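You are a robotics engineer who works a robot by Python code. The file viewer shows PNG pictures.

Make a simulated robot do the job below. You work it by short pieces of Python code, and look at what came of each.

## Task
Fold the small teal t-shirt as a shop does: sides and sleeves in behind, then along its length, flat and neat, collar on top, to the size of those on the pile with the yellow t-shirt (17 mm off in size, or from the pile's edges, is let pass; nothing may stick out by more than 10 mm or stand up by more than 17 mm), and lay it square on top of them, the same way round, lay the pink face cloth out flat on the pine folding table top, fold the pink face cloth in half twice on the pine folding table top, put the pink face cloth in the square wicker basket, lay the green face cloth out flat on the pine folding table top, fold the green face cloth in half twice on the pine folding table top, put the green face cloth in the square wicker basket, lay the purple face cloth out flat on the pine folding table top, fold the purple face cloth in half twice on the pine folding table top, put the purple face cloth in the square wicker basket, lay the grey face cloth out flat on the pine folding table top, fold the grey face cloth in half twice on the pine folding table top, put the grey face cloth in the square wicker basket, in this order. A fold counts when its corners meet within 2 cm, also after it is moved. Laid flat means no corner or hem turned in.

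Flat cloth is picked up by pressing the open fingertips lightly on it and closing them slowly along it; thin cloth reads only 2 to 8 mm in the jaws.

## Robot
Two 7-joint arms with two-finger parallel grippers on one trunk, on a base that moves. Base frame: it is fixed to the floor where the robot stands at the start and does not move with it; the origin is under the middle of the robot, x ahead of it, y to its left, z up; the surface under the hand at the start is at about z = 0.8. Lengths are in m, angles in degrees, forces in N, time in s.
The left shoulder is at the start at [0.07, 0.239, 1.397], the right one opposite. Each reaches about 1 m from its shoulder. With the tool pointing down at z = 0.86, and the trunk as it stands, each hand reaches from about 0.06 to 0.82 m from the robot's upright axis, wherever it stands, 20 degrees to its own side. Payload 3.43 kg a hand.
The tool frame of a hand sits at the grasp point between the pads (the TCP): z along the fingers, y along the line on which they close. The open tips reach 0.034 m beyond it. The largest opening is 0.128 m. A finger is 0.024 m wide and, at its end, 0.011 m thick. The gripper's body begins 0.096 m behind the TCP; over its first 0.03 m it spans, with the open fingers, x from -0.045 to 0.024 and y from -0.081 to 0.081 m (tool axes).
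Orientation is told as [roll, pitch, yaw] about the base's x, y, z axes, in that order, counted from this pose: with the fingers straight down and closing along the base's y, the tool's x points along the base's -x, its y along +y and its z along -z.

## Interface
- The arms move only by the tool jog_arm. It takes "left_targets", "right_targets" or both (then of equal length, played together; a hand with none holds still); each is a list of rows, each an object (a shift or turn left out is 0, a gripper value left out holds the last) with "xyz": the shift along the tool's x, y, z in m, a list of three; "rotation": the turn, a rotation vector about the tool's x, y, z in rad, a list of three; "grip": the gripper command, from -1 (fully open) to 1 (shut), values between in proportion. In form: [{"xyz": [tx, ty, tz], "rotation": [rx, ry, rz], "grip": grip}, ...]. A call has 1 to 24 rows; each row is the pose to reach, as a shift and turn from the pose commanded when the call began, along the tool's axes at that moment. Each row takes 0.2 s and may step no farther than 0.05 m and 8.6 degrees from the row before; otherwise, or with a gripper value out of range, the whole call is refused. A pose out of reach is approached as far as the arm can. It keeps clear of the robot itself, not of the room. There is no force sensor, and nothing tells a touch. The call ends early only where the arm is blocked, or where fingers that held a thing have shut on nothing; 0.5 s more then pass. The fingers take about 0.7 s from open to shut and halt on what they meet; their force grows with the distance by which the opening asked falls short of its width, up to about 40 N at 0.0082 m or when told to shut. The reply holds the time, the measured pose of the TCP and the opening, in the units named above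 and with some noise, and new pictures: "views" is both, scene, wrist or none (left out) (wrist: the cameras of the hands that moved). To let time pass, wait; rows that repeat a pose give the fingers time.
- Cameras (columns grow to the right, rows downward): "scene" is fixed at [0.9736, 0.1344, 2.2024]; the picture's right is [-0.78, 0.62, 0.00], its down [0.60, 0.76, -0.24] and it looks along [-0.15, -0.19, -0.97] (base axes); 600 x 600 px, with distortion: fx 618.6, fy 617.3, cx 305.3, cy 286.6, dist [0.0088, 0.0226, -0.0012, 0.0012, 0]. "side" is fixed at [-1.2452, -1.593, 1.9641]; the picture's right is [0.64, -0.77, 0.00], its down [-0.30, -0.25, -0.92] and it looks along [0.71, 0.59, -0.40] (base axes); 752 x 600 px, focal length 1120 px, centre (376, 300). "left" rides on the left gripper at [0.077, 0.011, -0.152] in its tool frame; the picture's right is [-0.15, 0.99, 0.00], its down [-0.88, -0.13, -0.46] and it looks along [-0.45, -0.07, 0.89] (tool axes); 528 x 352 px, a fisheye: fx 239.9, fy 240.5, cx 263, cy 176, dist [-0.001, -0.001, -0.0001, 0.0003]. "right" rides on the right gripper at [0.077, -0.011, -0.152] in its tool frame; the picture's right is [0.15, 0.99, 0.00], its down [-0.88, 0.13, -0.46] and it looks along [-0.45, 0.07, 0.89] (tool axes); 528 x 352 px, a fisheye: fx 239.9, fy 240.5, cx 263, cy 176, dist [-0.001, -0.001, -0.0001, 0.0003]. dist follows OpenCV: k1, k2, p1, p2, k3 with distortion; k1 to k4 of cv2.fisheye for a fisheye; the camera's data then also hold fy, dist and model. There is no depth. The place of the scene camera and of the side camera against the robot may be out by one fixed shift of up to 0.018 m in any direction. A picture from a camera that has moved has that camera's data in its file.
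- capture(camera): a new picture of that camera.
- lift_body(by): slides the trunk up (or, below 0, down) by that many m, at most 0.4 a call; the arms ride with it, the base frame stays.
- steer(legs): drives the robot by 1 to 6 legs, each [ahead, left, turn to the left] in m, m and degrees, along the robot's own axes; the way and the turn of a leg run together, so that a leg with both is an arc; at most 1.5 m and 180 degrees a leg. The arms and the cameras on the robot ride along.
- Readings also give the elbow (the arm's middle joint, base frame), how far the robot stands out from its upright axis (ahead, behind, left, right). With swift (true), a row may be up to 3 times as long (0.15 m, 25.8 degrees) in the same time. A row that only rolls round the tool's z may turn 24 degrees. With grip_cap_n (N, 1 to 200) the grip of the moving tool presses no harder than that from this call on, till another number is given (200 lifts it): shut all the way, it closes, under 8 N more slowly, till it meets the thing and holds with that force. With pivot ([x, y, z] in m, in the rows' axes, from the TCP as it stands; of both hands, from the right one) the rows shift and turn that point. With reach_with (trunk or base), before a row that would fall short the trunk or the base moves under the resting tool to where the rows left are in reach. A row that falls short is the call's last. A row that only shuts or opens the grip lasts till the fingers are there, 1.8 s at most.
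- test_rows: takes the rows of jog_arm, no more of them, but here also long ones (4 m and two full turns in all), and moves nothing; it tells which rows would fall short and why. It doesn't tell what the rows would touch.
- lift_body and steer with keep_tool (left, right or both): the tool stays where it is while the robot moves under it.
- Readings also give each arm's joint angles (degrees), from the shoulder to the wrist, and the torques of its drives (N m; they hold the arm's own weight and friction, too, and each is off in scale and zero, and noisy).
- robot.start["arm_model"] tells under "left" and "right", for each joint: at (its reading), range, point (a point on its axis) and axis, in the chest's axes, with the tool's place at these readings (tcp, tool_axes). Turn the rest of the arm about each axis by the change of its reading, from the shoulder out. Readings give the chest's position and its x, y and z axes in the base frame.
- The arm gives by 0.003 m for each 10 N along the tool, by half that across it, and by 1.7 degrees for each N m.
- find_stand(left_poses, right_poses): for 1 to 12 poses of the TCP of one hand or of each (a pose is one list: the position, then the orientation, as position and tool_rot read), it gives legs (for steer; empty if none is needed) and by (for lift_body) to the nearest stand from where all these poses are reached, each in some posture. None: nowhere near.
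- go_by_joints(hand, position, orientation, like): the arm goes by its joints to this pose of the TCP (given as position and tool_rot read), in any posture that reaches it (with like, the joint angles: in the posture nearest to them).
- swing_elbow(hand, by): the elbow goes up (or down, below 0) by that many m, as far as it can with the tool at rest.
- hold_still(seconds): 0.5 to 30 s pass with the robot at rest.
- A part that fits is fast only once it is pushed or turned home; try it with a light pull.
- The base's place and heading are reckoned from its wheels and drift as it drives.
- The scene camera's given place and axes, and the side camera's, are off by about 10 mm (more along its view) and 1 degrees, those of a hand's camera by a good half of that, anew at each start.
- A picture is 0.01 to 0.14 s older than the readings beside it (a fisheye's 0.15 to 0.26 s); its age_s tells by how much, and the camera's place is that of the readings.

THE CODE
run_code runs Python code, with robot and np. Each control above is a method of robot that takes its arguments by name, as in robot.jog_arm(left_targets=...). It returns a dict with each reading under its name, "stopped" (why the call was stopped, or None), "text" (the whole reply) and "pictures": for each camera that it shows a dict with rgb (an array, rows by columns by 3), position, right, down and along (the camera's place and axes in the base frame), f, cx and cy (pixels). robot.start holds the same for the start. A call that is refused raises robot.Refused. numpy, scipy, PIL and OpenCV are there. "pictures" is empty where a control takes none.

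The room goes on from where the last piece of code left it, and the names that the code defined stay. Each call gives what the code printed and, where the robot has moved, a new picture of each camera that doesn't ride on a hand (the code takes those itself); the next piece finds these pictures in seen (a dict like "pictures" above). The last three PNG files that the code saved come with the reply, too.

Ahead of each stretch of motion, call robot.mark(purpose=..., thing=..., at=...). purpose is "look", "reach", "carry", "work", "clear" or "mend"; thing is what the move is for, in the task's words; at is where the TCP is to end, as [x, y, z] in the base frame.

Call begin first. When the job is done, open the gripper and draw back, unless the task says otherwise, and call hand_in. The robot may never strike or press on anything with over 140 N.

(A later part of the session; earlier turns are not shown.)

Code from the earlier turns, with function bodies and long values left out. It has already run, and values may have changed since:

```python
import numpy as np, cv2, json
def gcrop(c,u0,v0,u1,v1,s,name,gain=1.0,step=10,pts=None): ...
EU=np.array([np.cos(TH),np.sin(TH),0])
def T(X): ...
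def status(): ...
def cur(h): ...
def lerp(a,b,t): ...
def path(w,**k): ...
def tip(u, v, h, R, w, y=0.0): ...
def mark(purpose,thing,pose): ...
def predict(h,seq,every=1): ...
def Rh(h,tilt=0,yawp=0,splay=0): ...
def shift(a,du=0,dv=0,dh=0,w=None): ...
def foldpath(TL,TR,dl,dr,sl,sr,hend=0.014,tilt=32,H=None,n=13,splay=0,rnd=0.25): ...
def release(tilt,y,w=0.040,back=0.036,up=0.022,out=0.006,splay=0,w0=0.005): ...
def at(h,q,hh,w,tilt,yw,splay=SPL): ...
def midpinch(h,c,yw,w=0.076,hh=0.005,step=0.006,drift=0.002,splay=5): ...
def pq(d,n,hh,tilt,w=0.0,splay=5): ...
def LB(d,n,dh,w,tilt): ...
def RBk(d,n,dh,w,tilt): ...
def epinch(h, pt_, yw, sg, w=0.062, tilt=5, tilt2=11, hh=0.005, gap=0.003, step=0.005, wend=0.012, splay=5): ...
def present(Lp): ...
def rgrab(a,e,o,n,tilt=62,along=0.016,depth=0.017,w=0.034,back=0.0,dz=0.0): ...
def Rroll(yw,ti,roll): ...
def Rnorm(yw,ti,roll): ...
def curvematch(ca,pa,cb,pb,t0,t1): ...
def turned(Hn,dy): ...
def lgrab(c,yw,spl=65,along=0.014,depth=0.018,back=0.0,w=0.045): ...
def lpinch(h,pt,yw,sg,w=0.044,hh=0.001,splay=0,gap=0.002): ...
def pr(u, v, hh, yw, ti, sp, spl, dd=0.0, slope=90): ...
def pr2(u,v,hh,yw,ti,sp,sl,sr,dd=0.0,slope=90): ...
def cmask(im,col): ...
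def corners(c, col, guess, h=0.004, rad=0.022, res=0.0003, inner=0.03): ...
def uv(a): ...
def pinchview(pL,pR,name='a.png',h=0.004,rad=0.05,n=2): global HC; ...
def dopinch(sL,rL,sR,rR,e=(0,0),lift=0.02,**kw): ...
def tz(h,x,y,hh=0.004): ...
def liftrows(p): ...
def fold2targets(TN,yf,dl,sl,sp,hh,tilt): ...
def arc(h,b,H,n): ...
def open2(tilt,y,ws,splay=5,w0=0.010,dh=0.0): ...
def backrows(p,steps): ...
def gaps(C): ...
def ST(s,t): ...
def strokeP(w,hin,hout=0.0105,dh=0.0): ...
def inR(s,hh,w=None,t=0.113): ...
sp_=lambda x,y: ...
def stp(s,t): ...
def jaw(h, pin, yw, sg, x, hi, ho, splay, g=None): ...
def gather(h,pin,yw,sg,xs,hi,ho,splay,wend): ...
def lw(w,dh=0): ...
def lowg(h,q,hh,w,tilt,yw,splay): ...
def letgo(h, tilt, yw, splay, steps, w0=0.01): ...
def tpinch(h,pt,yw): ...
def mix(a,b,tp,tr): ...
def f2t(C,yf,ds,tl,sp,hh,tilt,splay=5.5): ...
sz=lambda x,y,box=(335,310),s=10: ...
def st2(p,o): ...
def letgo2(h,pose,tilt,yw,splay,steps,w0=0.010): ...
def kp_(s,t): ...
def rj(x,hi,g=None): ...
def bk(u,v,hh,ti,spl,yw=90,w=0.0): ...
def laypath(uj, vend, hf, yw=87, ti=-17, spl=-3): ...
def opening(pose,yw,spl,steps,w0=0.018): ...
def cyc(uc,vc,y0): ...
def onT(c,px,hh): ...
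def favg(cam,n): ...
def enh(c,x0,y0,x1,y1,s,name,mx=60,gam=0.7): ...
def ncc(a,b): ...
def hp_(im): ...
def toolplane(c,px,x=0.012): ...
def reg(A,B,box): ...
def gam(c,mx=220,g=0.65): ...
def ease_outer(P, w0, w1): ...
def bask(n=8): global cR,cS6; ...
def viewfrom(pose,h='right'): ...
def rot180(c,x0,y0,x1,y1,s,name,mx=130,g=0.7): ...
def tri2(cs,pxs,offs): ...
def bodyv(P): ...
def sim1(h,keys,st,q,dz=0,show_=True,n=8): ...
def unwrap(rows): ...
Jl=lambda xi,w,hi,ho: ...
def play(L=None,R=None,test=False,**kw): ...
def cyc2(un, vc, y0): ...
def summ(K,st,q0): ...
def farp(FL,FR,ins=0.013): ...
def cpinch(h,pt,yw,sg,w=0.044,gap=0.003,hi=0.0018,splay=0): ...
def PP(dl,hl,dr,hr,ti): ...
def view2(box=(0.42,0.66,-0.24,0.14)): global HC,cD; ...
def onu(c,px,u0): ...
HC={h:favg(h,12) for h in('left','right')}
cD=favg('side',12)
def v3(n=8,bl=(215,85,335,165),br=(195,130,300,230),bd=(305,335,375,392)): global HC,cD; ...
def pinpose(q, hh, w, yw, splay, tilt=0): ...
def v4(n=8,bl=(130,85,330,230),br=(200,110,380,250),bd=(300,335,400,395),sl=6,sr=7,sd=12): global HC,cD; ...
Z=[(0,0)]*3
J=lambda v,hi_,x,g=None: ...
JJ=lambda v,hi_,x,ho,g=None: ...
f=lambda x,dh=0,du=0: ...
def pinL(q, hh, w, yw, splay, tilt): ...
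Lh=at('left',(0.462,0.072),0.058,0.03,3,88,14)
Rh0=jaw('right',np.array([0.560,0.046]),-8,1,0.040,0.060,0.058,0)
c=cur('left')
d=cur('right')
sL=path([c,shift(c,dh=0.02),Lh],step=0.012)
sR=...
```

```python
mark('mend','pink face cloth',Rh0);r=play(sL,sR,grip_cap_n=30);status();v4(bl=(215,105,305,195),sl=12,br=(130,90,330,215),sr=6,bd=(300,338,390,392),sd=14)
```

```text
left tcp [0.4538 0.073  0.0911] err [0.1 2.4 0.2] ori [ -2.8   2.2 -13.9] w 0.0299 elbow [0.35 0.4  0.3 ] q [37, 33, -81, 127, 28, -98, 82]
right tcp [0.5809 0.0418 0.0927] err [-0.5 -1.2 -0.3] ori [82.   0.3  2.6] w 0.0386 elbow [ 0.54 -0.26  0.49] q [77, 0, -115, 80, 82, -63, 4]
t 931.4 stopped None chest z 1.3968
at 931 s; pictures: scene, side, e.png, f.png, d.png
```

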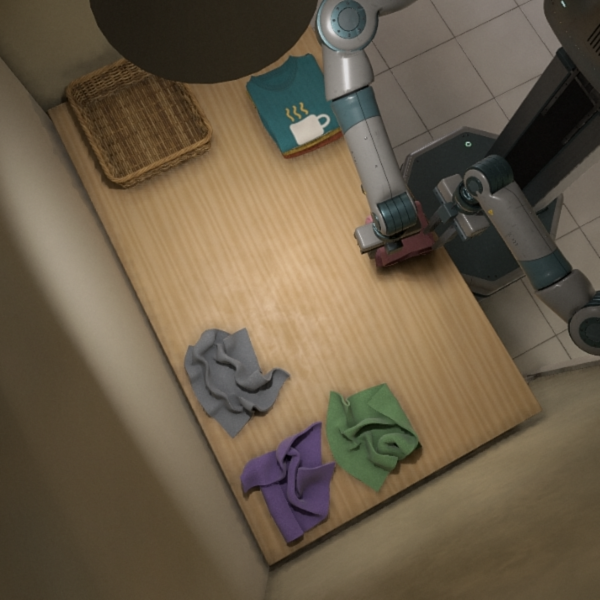

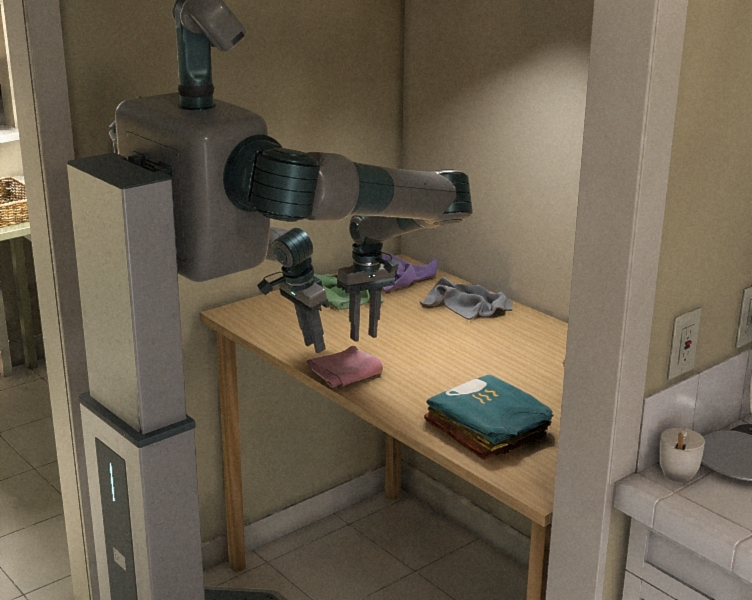

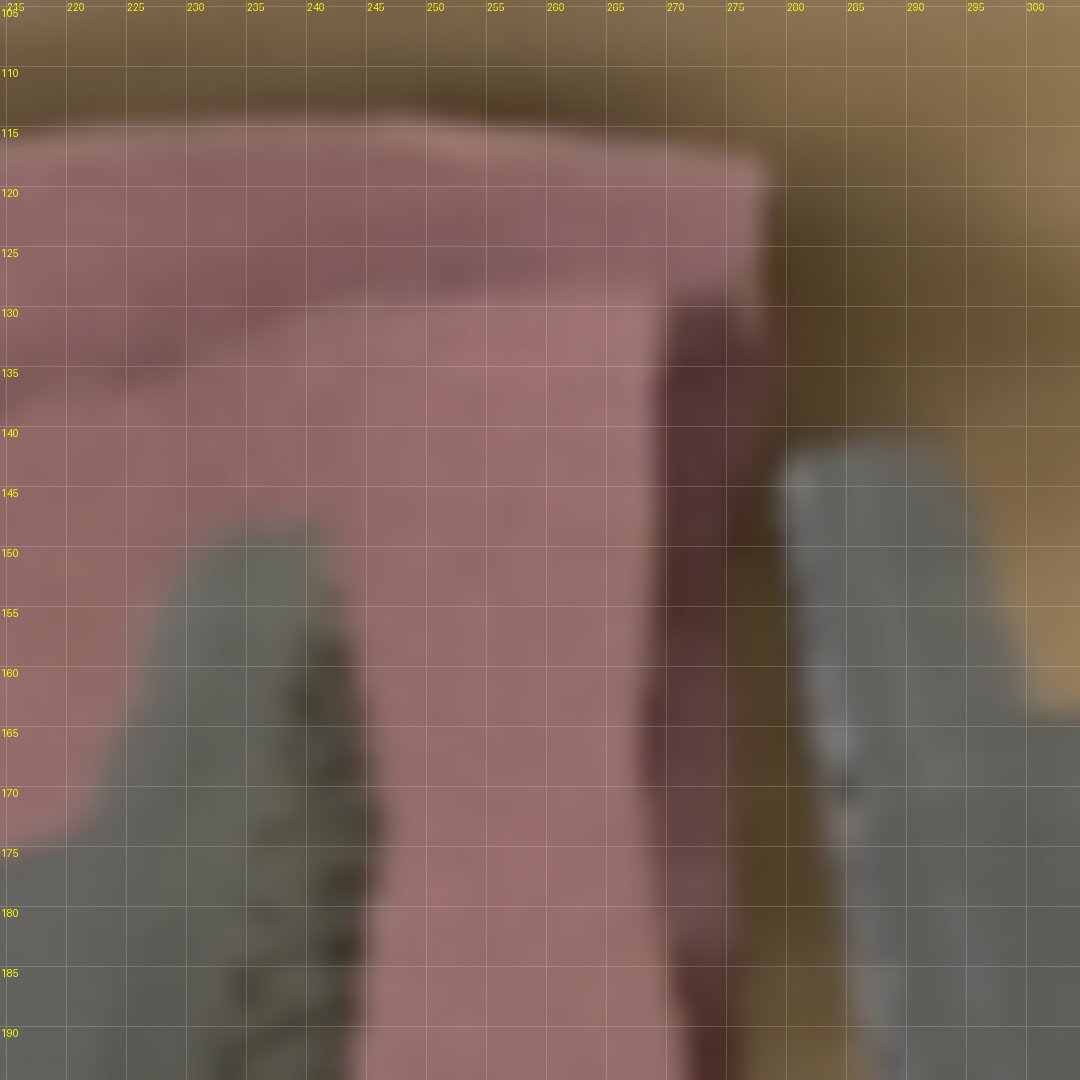

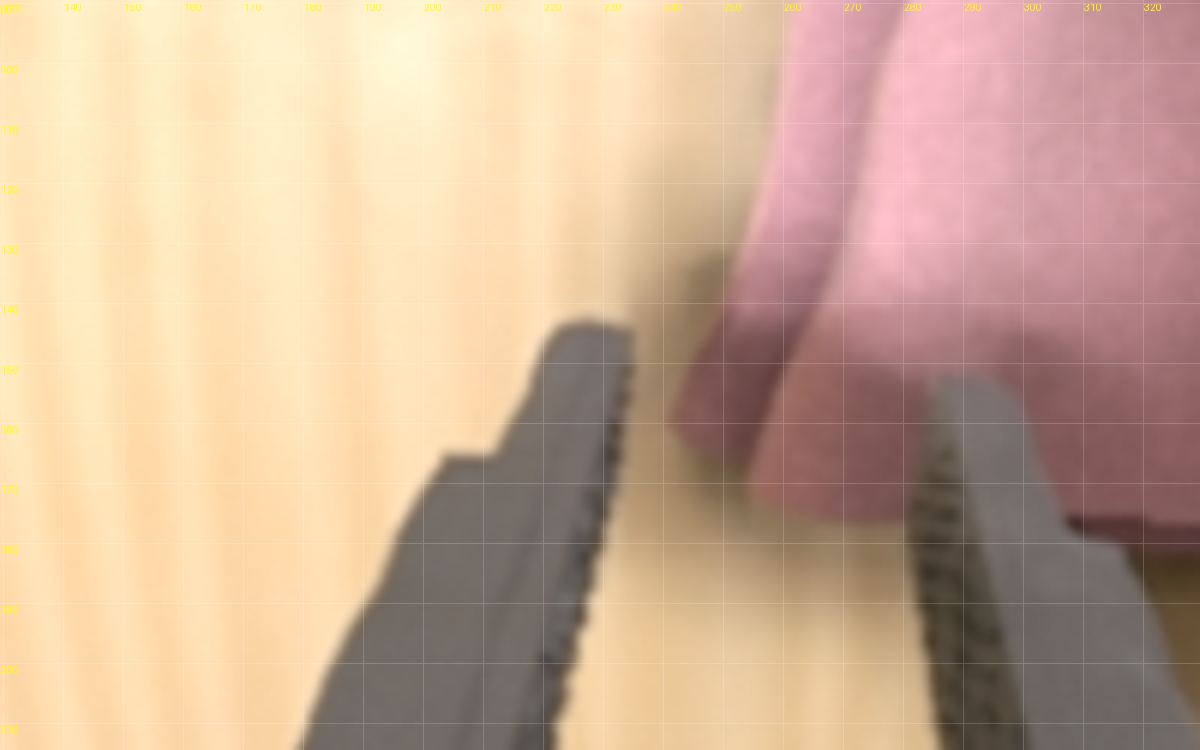

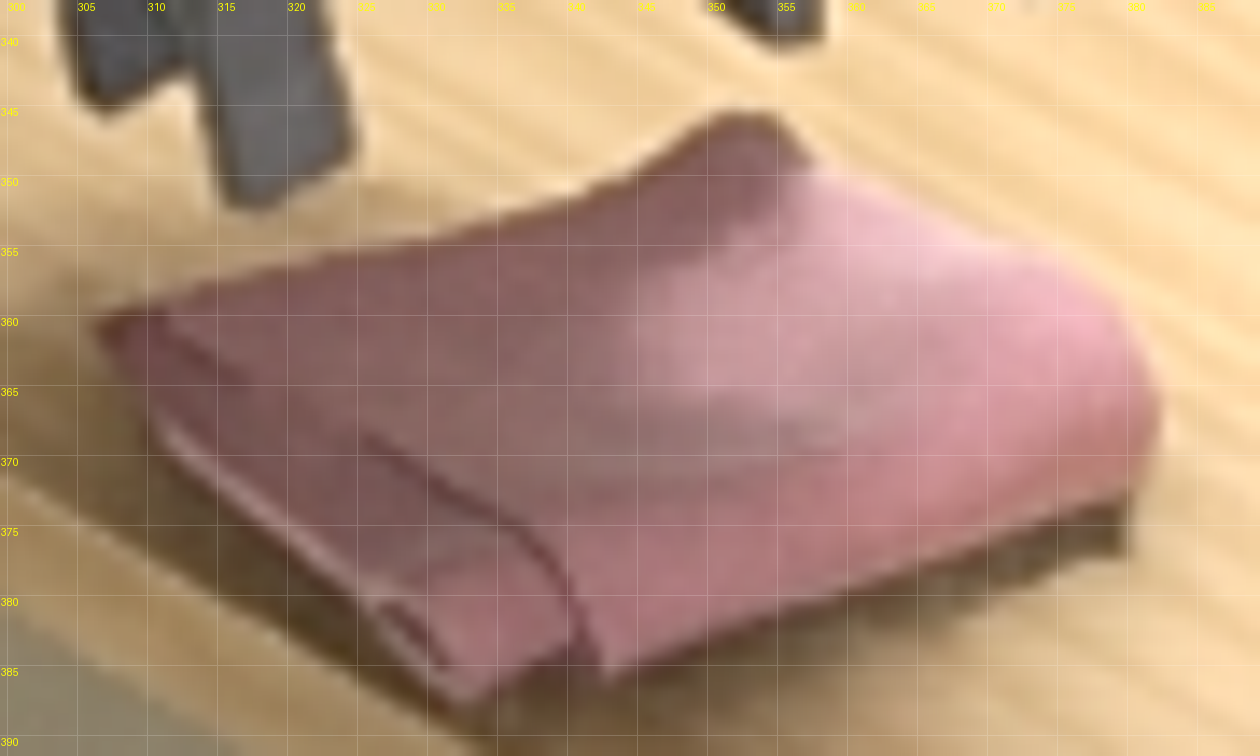

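```python
gcrop(gam(HC['left'],110,0.7),255,108,295,155,22,'e.png',1.0,5)
gcrop(gam(HC['right'],130,0.7),340,150,410,215,15,'f.png',1.0,5)
cS=favg('scene',12);gcrop(gam(cS,160,0.7),365,225,450,280,14,'s.png',1.0,5)
C={}
C['k3'],res=tri2([HC['left'],cD],[(278.7,117.7),(306.3,361)],Z);print(C['k3'],res)
C['k4'],res=tri2([HC['left'],cD],[(270,128.3),(310.7,359.7)],Z);print(C['k4'],res)
C['k2']=onT(HC['left'],(282,130),0.0135);print(C['k2'])
print(onT(HC['right'],(254.5,172),0.022),onT(HC['right'],(262,148),0.022),onT(HC['right'],(269,130),0.02),onT(HC['right'],(241.5,160),0.008),onT(HC['right'],(250,141),0.008),onT(HC['right'],(257,120),0.008))
print(tri2([HC['right'],cD],[(257,174),(353,346)],Z))
```

```text
[0.4517 0.0943 0.0168] [0.0009, 0.0009]
[0.4577 0.0845 0.0221] [0.0005, 0.0005]
[0.46654701 0.09597112 0.0135    ]
[0.5805265  0.06829818 0.022     ] [0.57354592 0.04327169 0.022     ] [0.56725918 0.02625903 0.02      ] [0.59354852 0.06149579 0.008     ] [0.584778   0.04111866 0.008     ] [0.57804594 0.01977676 0.008     ]
(array([0.5767, 0.071 , 0.0255]), [0.0025, 0.0025])
at 931 s; pictures: e.png, f.png, s.png
```

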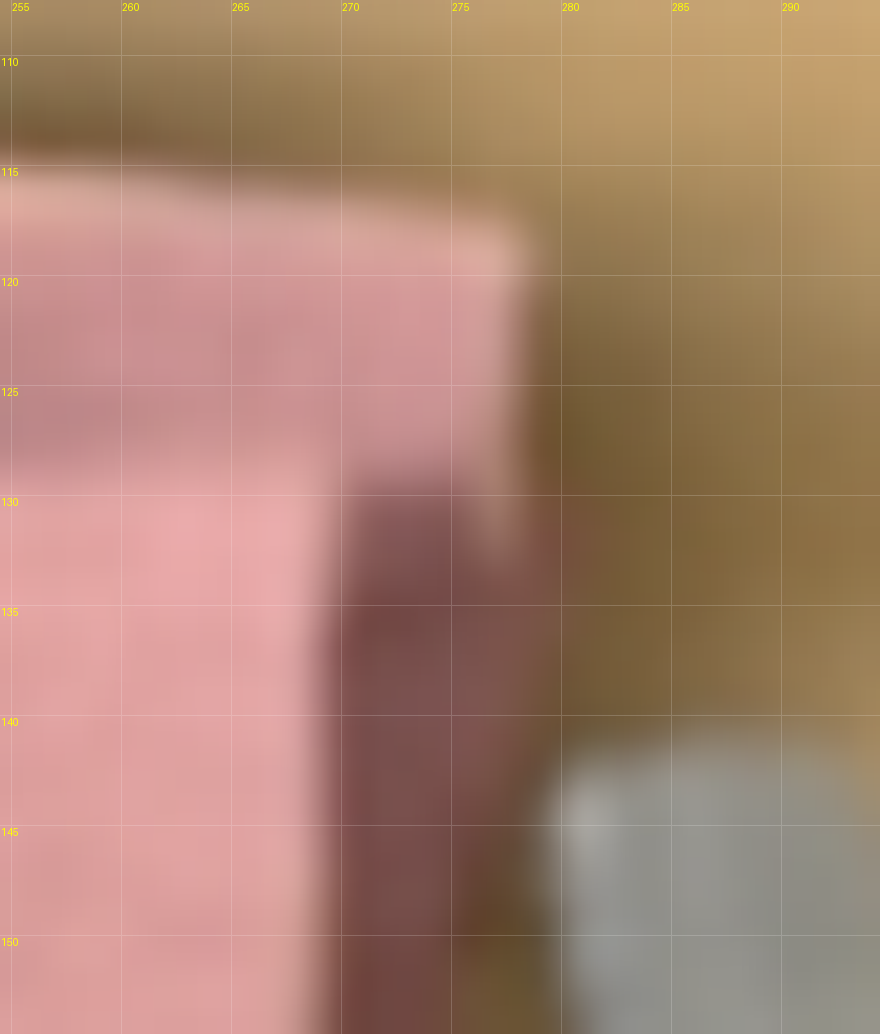

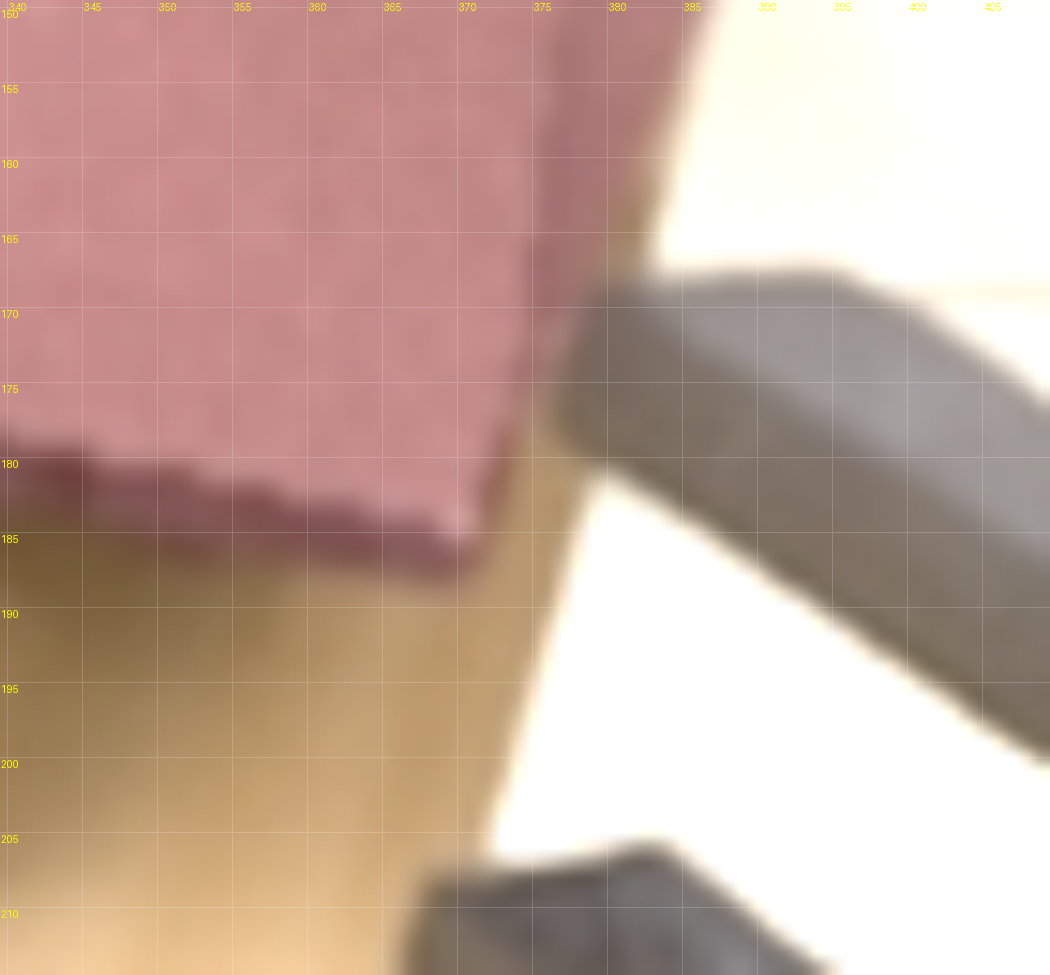

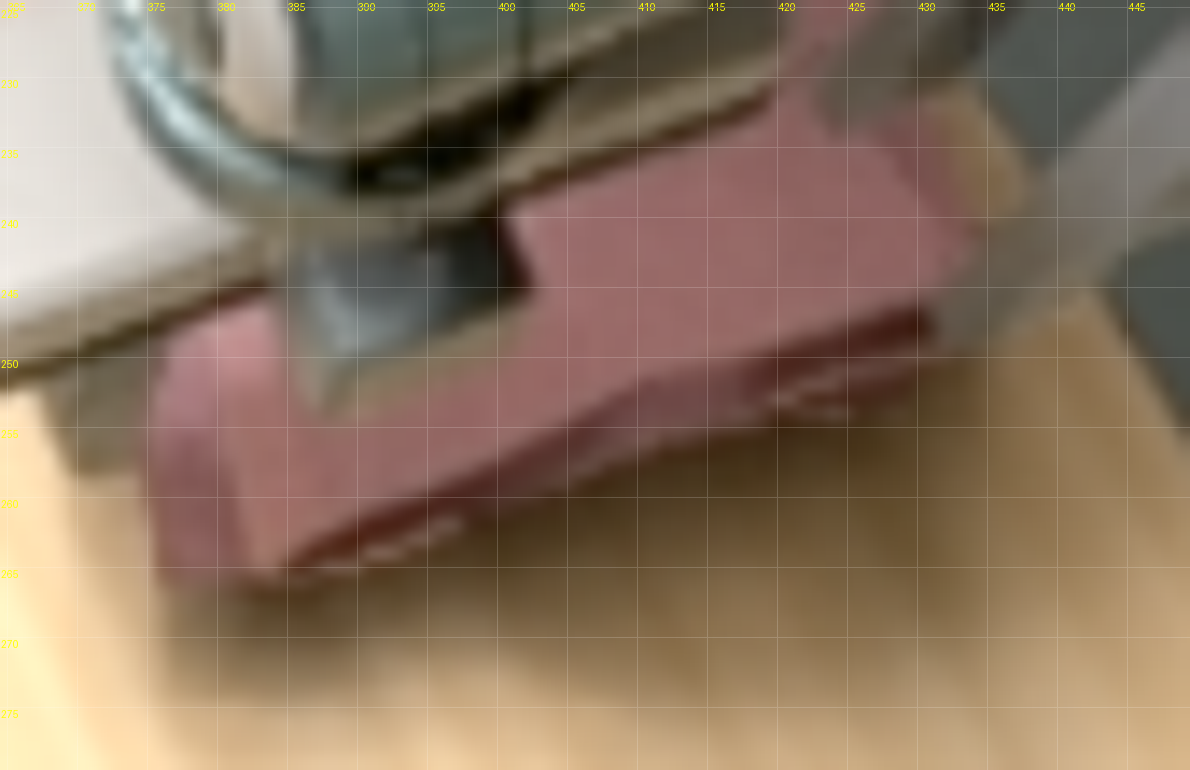

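```python
pn=np.array([0.555,0.053]);xs=np.array([0.032,0.027,0.022,0.017,0.0135])
s0,rr=gather('right',pn,-16,1,xs,0.0175,0.0175-xs*0.06,0,0.009)
print(T(s0[0]+s0[1]@np.array([0,-0.016,0.034])),T(s0[0]+s0[1]@np.array([0,0.016,0.034])))
seq=[shift(s0,dh=0.030),shift(s0,dh=0.018),shift(s0,dh=0.007),s0]
mark('mend','pink face cloth',s0);r=play(None,seq);status();v4(bl=(215,105,305,235),sl=8,br=(200,100,330,205),sr=9,bd=(300,330,390,392),sd=14)
```

```text
[0.58570496 0.0441955  0.01558   ] [0.555  0.053  0.0175]
left tcp [0.4539 0.0728 0.0911] err [0.1 2.2 0.2] ori [ -2.8   2.2 -13.9] w 0.0299 elbow [0.35 0.4  0.3 ] q [37, 33, -81, 127, 28, -98, 82]
right tcp [0.5715 0.0467 0.051 ] err [-0.8 -1.3  0.5] ori [74.1  0.9  3.4] w 0.0316 elbow [ 0.53 -0.25  0.46] q [72, -2, -116, 76, 81, -61, 10]
t 933.0 stopped None chest z 1.3966
at 933 s; pictures: scene, side, e.png, f.png, d.png
```

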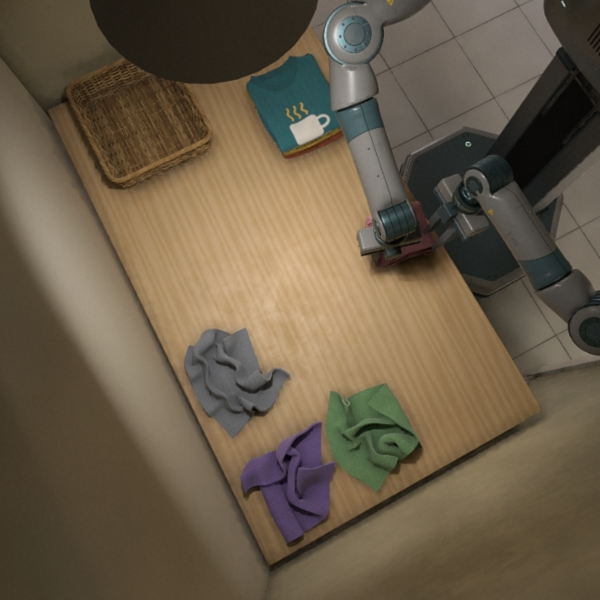

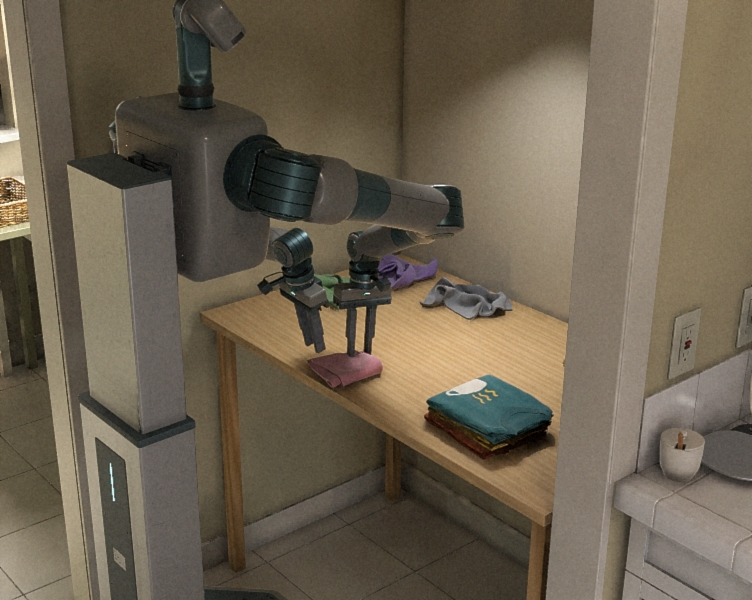

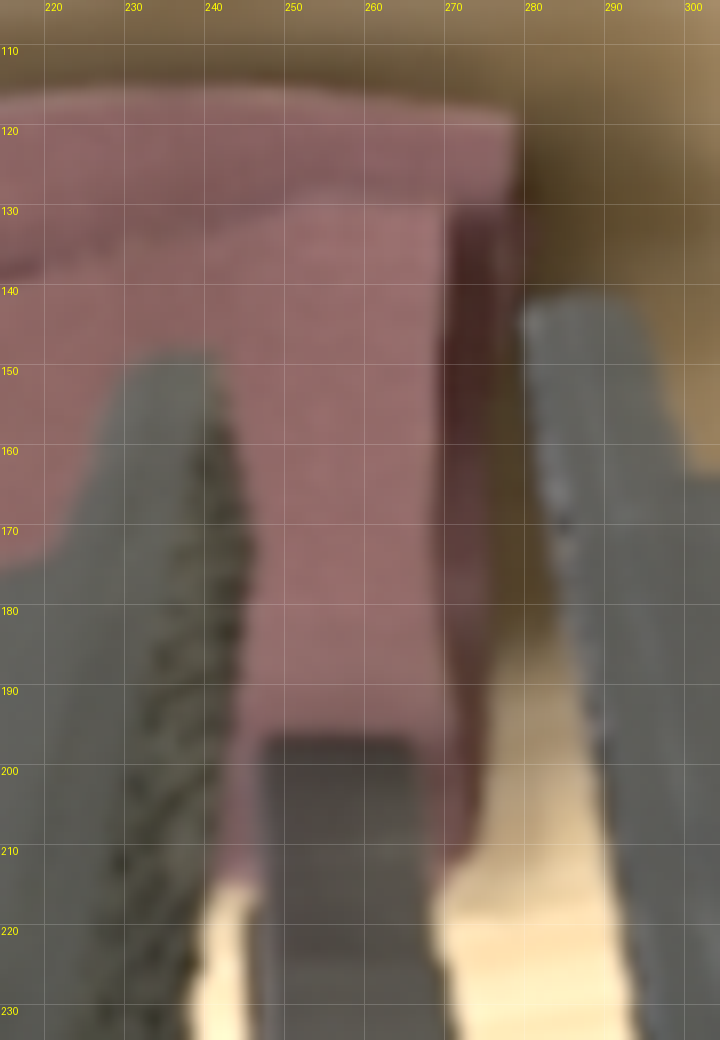

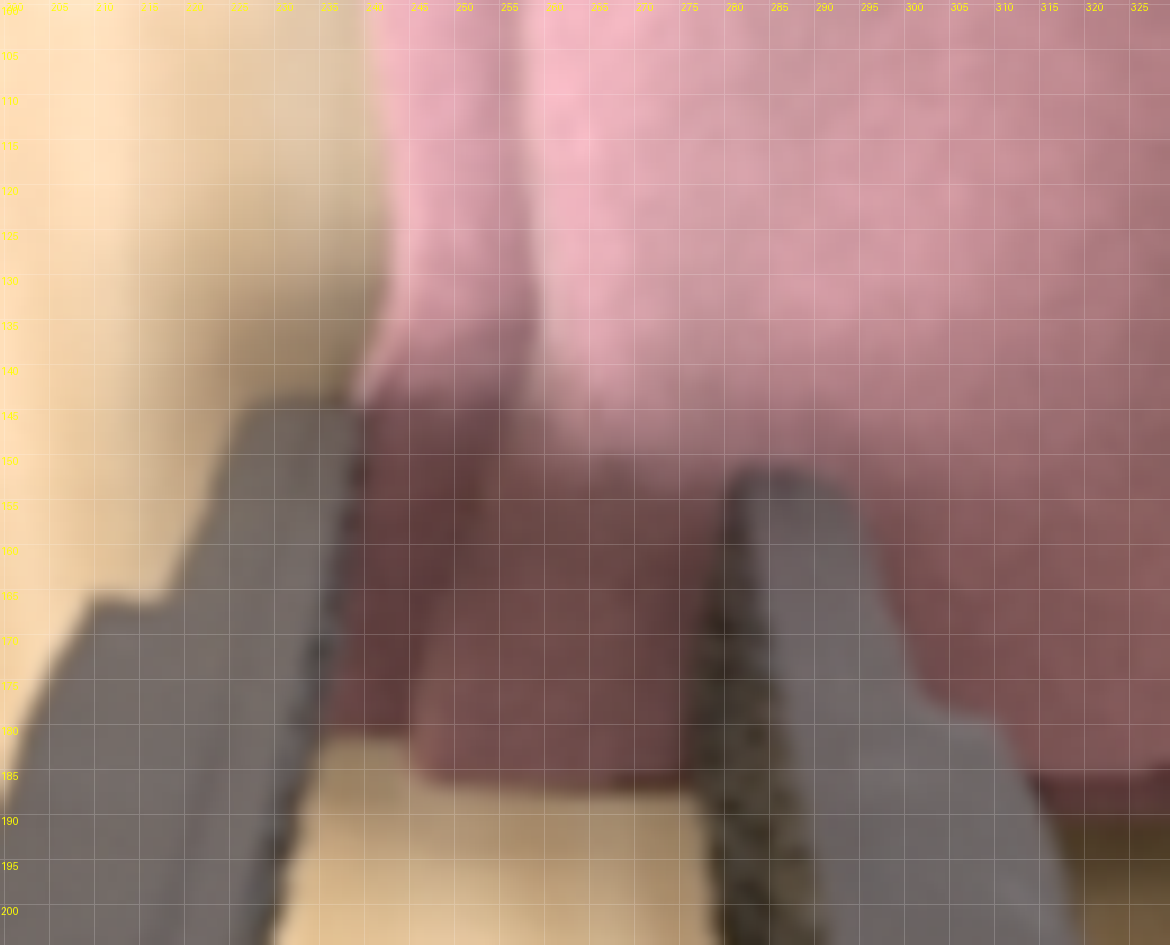

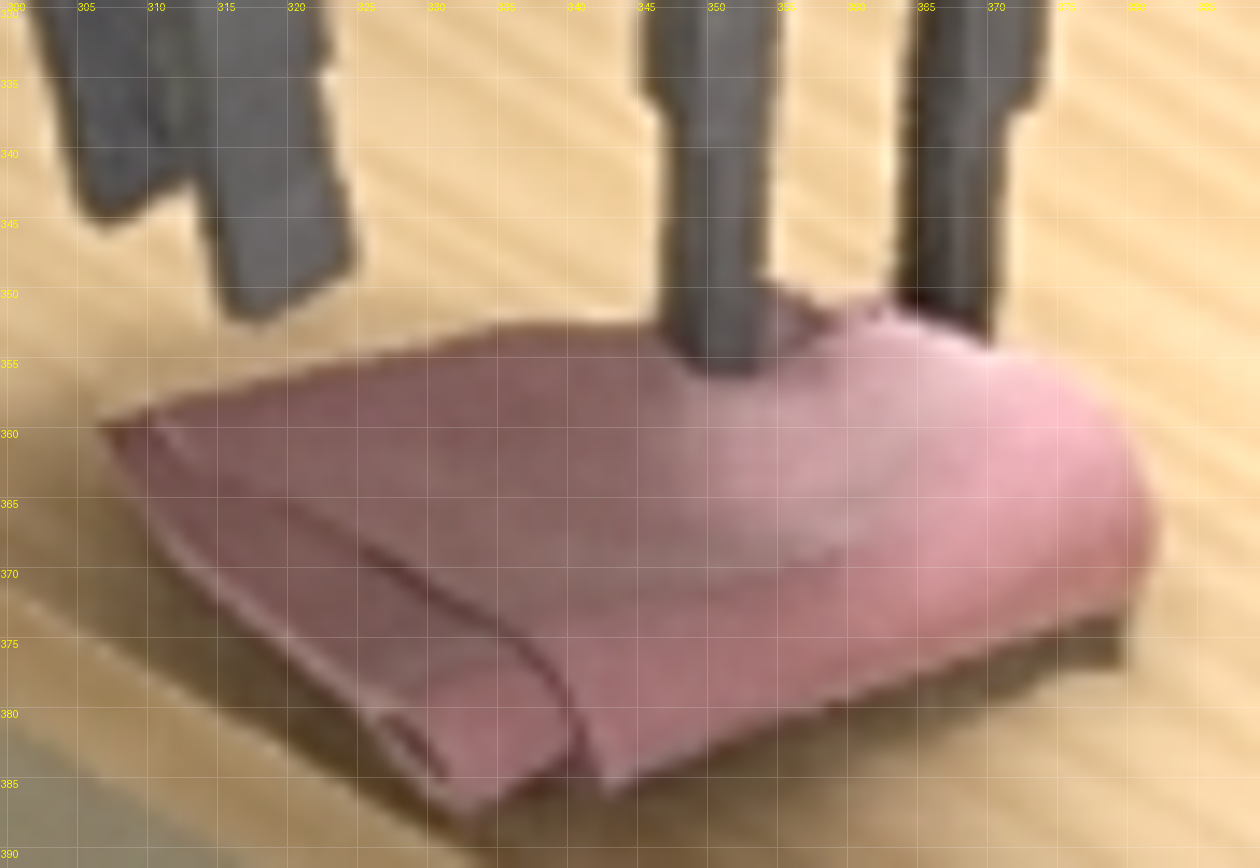

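```python
G=lambda x,hi_,ho,g=None: jaw('right',pn,-16,1,x,hi_,ho,0,g)
seq=[G(0.029,0.0175,0.0175),G(0.0255,0.017,0.0160),G(0.0255,0.0165,0.0128),G(0.021,0.0162,0.0128),G(0.017,0.016,0.0132),G(0.0135,0.016,0.0138)]
Rr=seq[-1][1];f=lambda x,dh=0:(tip(pn[0],pn[1],0.016+dh,Rr,x,y=x/2)[0],Rr,0.0)
seq+=[f(0.011),f(0.009),f(0.009),f(0.009,0.003),f(0.009,0.007)]
mark('mend','pink face cloth',seq[-1]);r=play(None,seq,grip_cap_n=16);status();v4(bl=(215,105,305,235),sl=8,br=(200,100,330,205),sr=9,bd=(300,330,390,392),sd=14)
```

```text
left tcp [0.4532 0.0723 0.0912] err [-0.5  1.7  0.3] ori [ -2.8   2.2 -13.9] w 0.0299 elbow [0.35 0.4  0.3 ] q [37, 33, -81, 127, 28, -99, 82]
right tcp [0.5635 0.0489 0.0563] err [-1.1 -1.4  0.5] ori [74.2  2.5  9.1] w 0.0058 elbow [ 0.53 -0.25  0.45] q [72, -1, -114, 74, 88, -62, 4]
t 935.6 stopped None chest z 1.3958
at 936 s; pictures: scene, side, e.png, f.png, d.png
```

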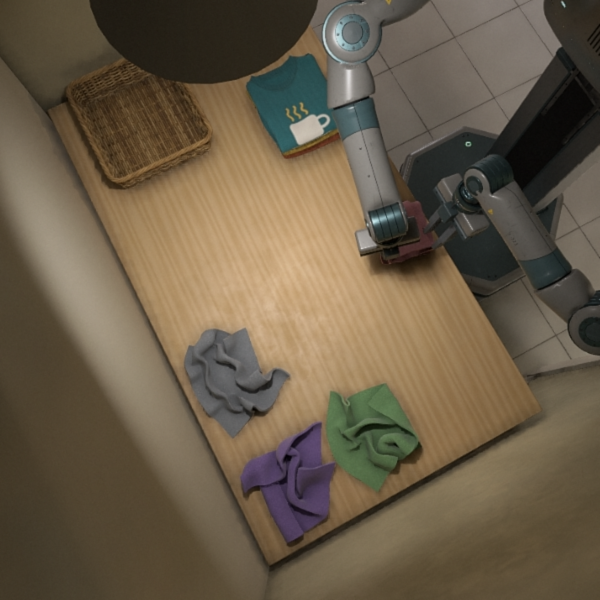

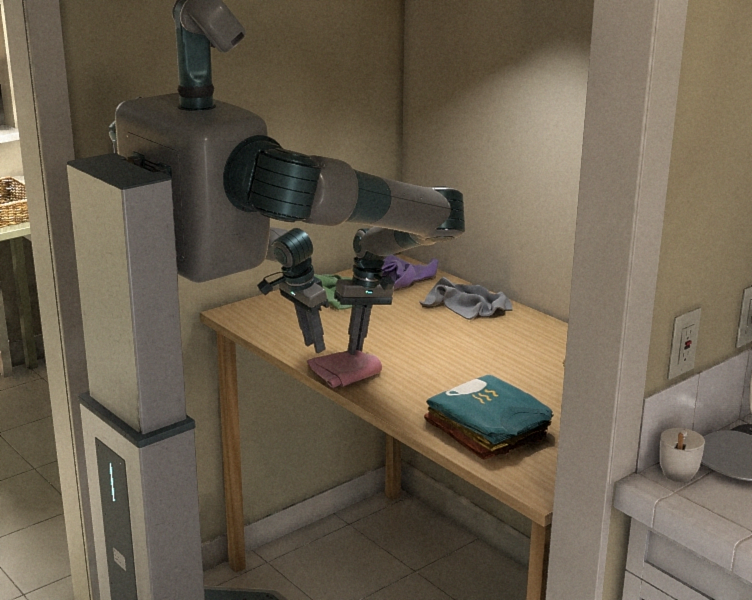

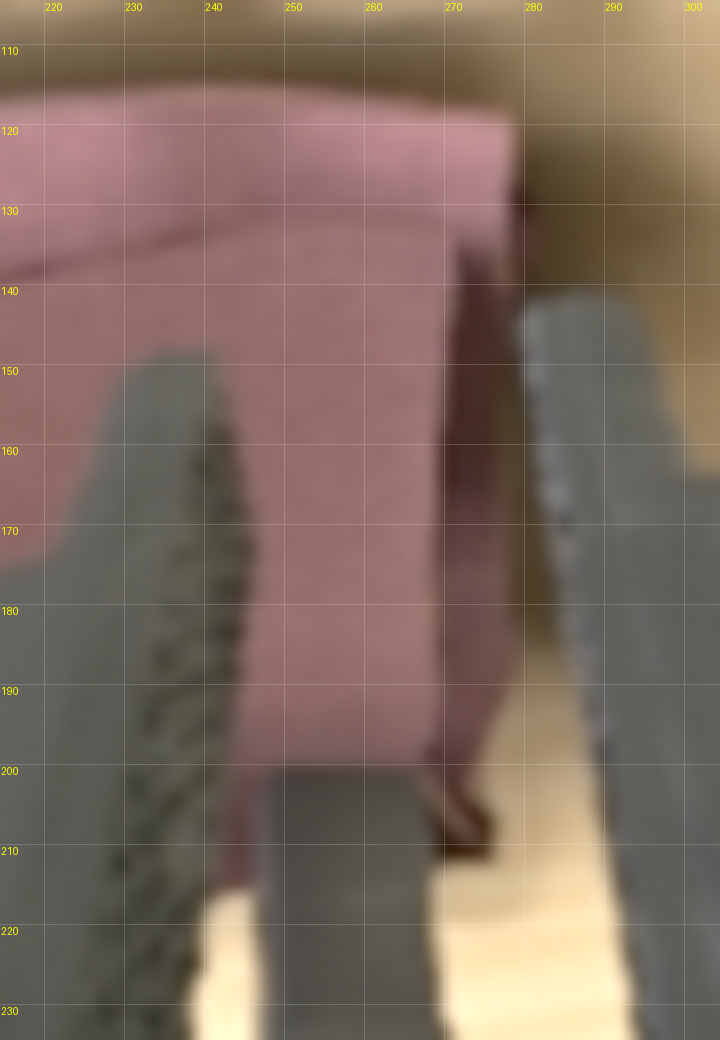

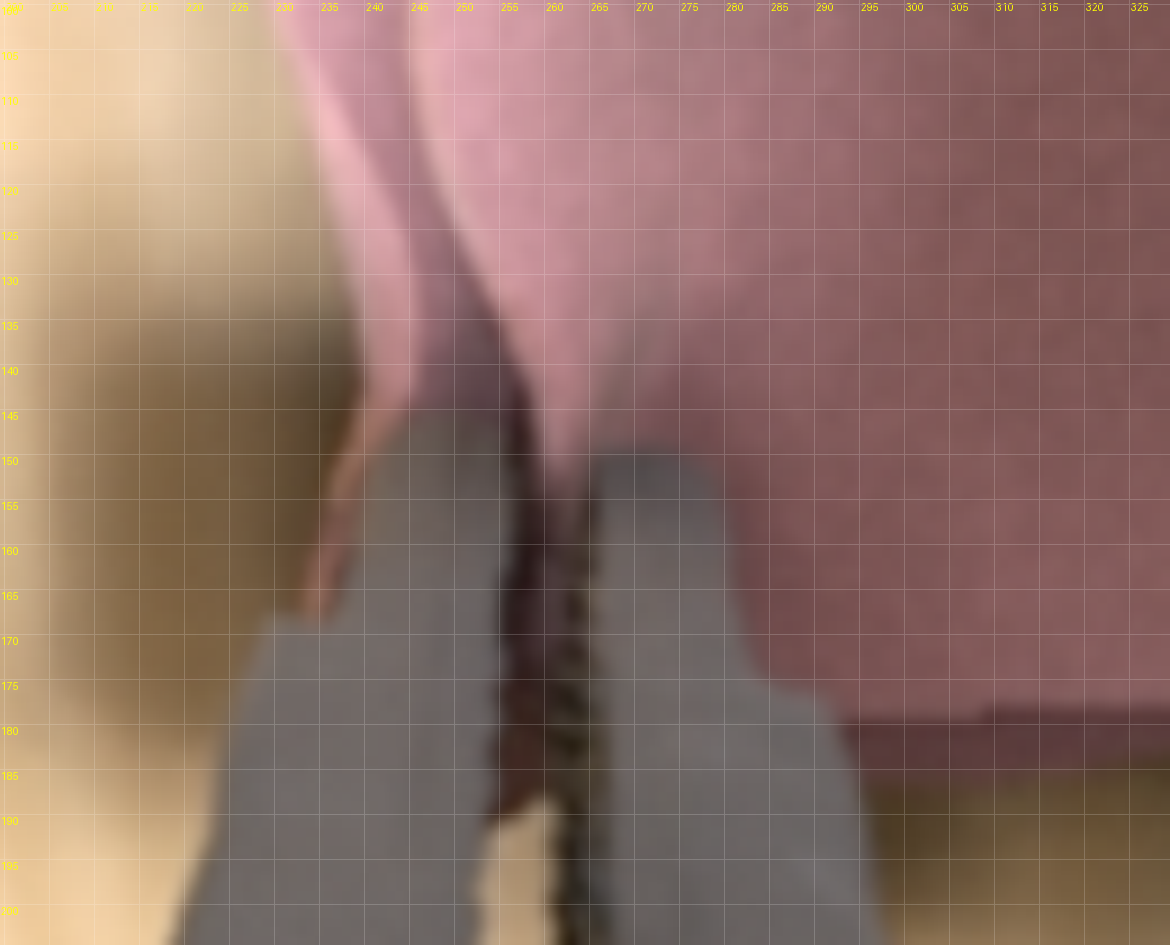

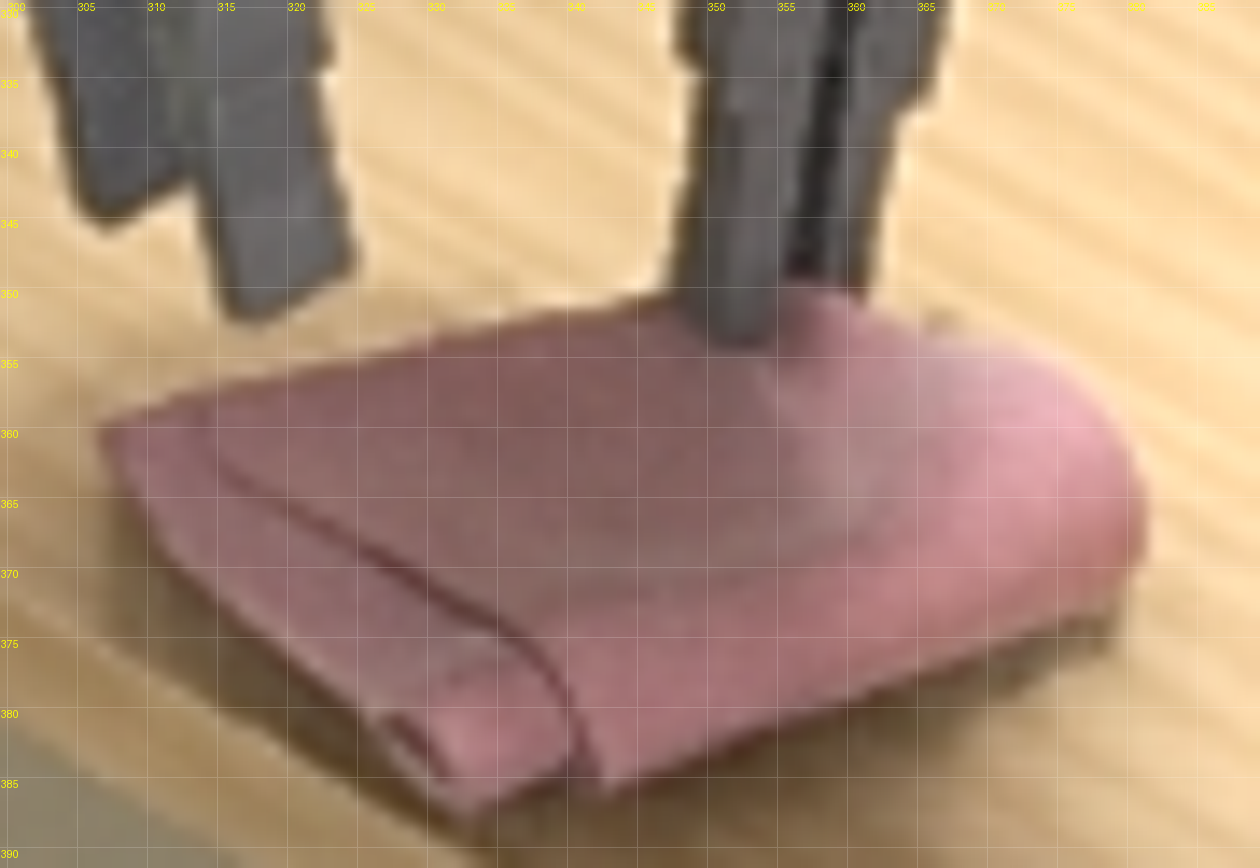

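```python
pn2=pn-uv(-16)*0.003
g=lambda x,dh,w,ti=0:(tip(pn2[0],pn2[1],0.0175+dh,lerp((pn2[0]*EU,Rr,0),(pn2[0]*EU,Rh('right',4,-16,0),0),ti)[1],x,y=x/2)[0],lerp((pn2[0]*EU,Rr,0),(pn2[0]*EU,Rh('right',4,-16,0),0),ti)[1],w)
seq=[g(0.009,0.002,0.0),g(0.009,0,0.0),g(0.016,0,0.016,0.45),g(0.027,0,0.027,0.85),g(0.038,0.001,0.038,1),g(0.042,0.012,0.042,1),g(0.042,0.034,0.042,1)]
mark('clear','pink face cloth',seq[-1]);r=play(None,seq,grip_cap_n=30);status();v4(bl=(215,105,305,235),sl=8,br=(200,60,400,205),sr=6,bd=(300,330,390,392),sd=14)
```

```text
left tcp [0.4533 0.0722 0.0914] err [-0.5  1.6  0.5] ori [ -2.8   2.1 -13.9] w 0.0299 elbow [0.35 0.4  0.3 ] q [37, 33, -81, 127, 28, -99, 82]
right tcp [0.569  0.0472 0.0867] err [-1.  -1.5 -0.2] ori [74.  -1.1 -3.8] w 0.0418 elbow [ 0.54 -0.24  0.49] q [78, -2, -119, 85, 74, -62, 22]
t 937.4 stopped None chest z 1.3963
at 937 s; pictures: scene, side, e.png, f.png, d.png
```

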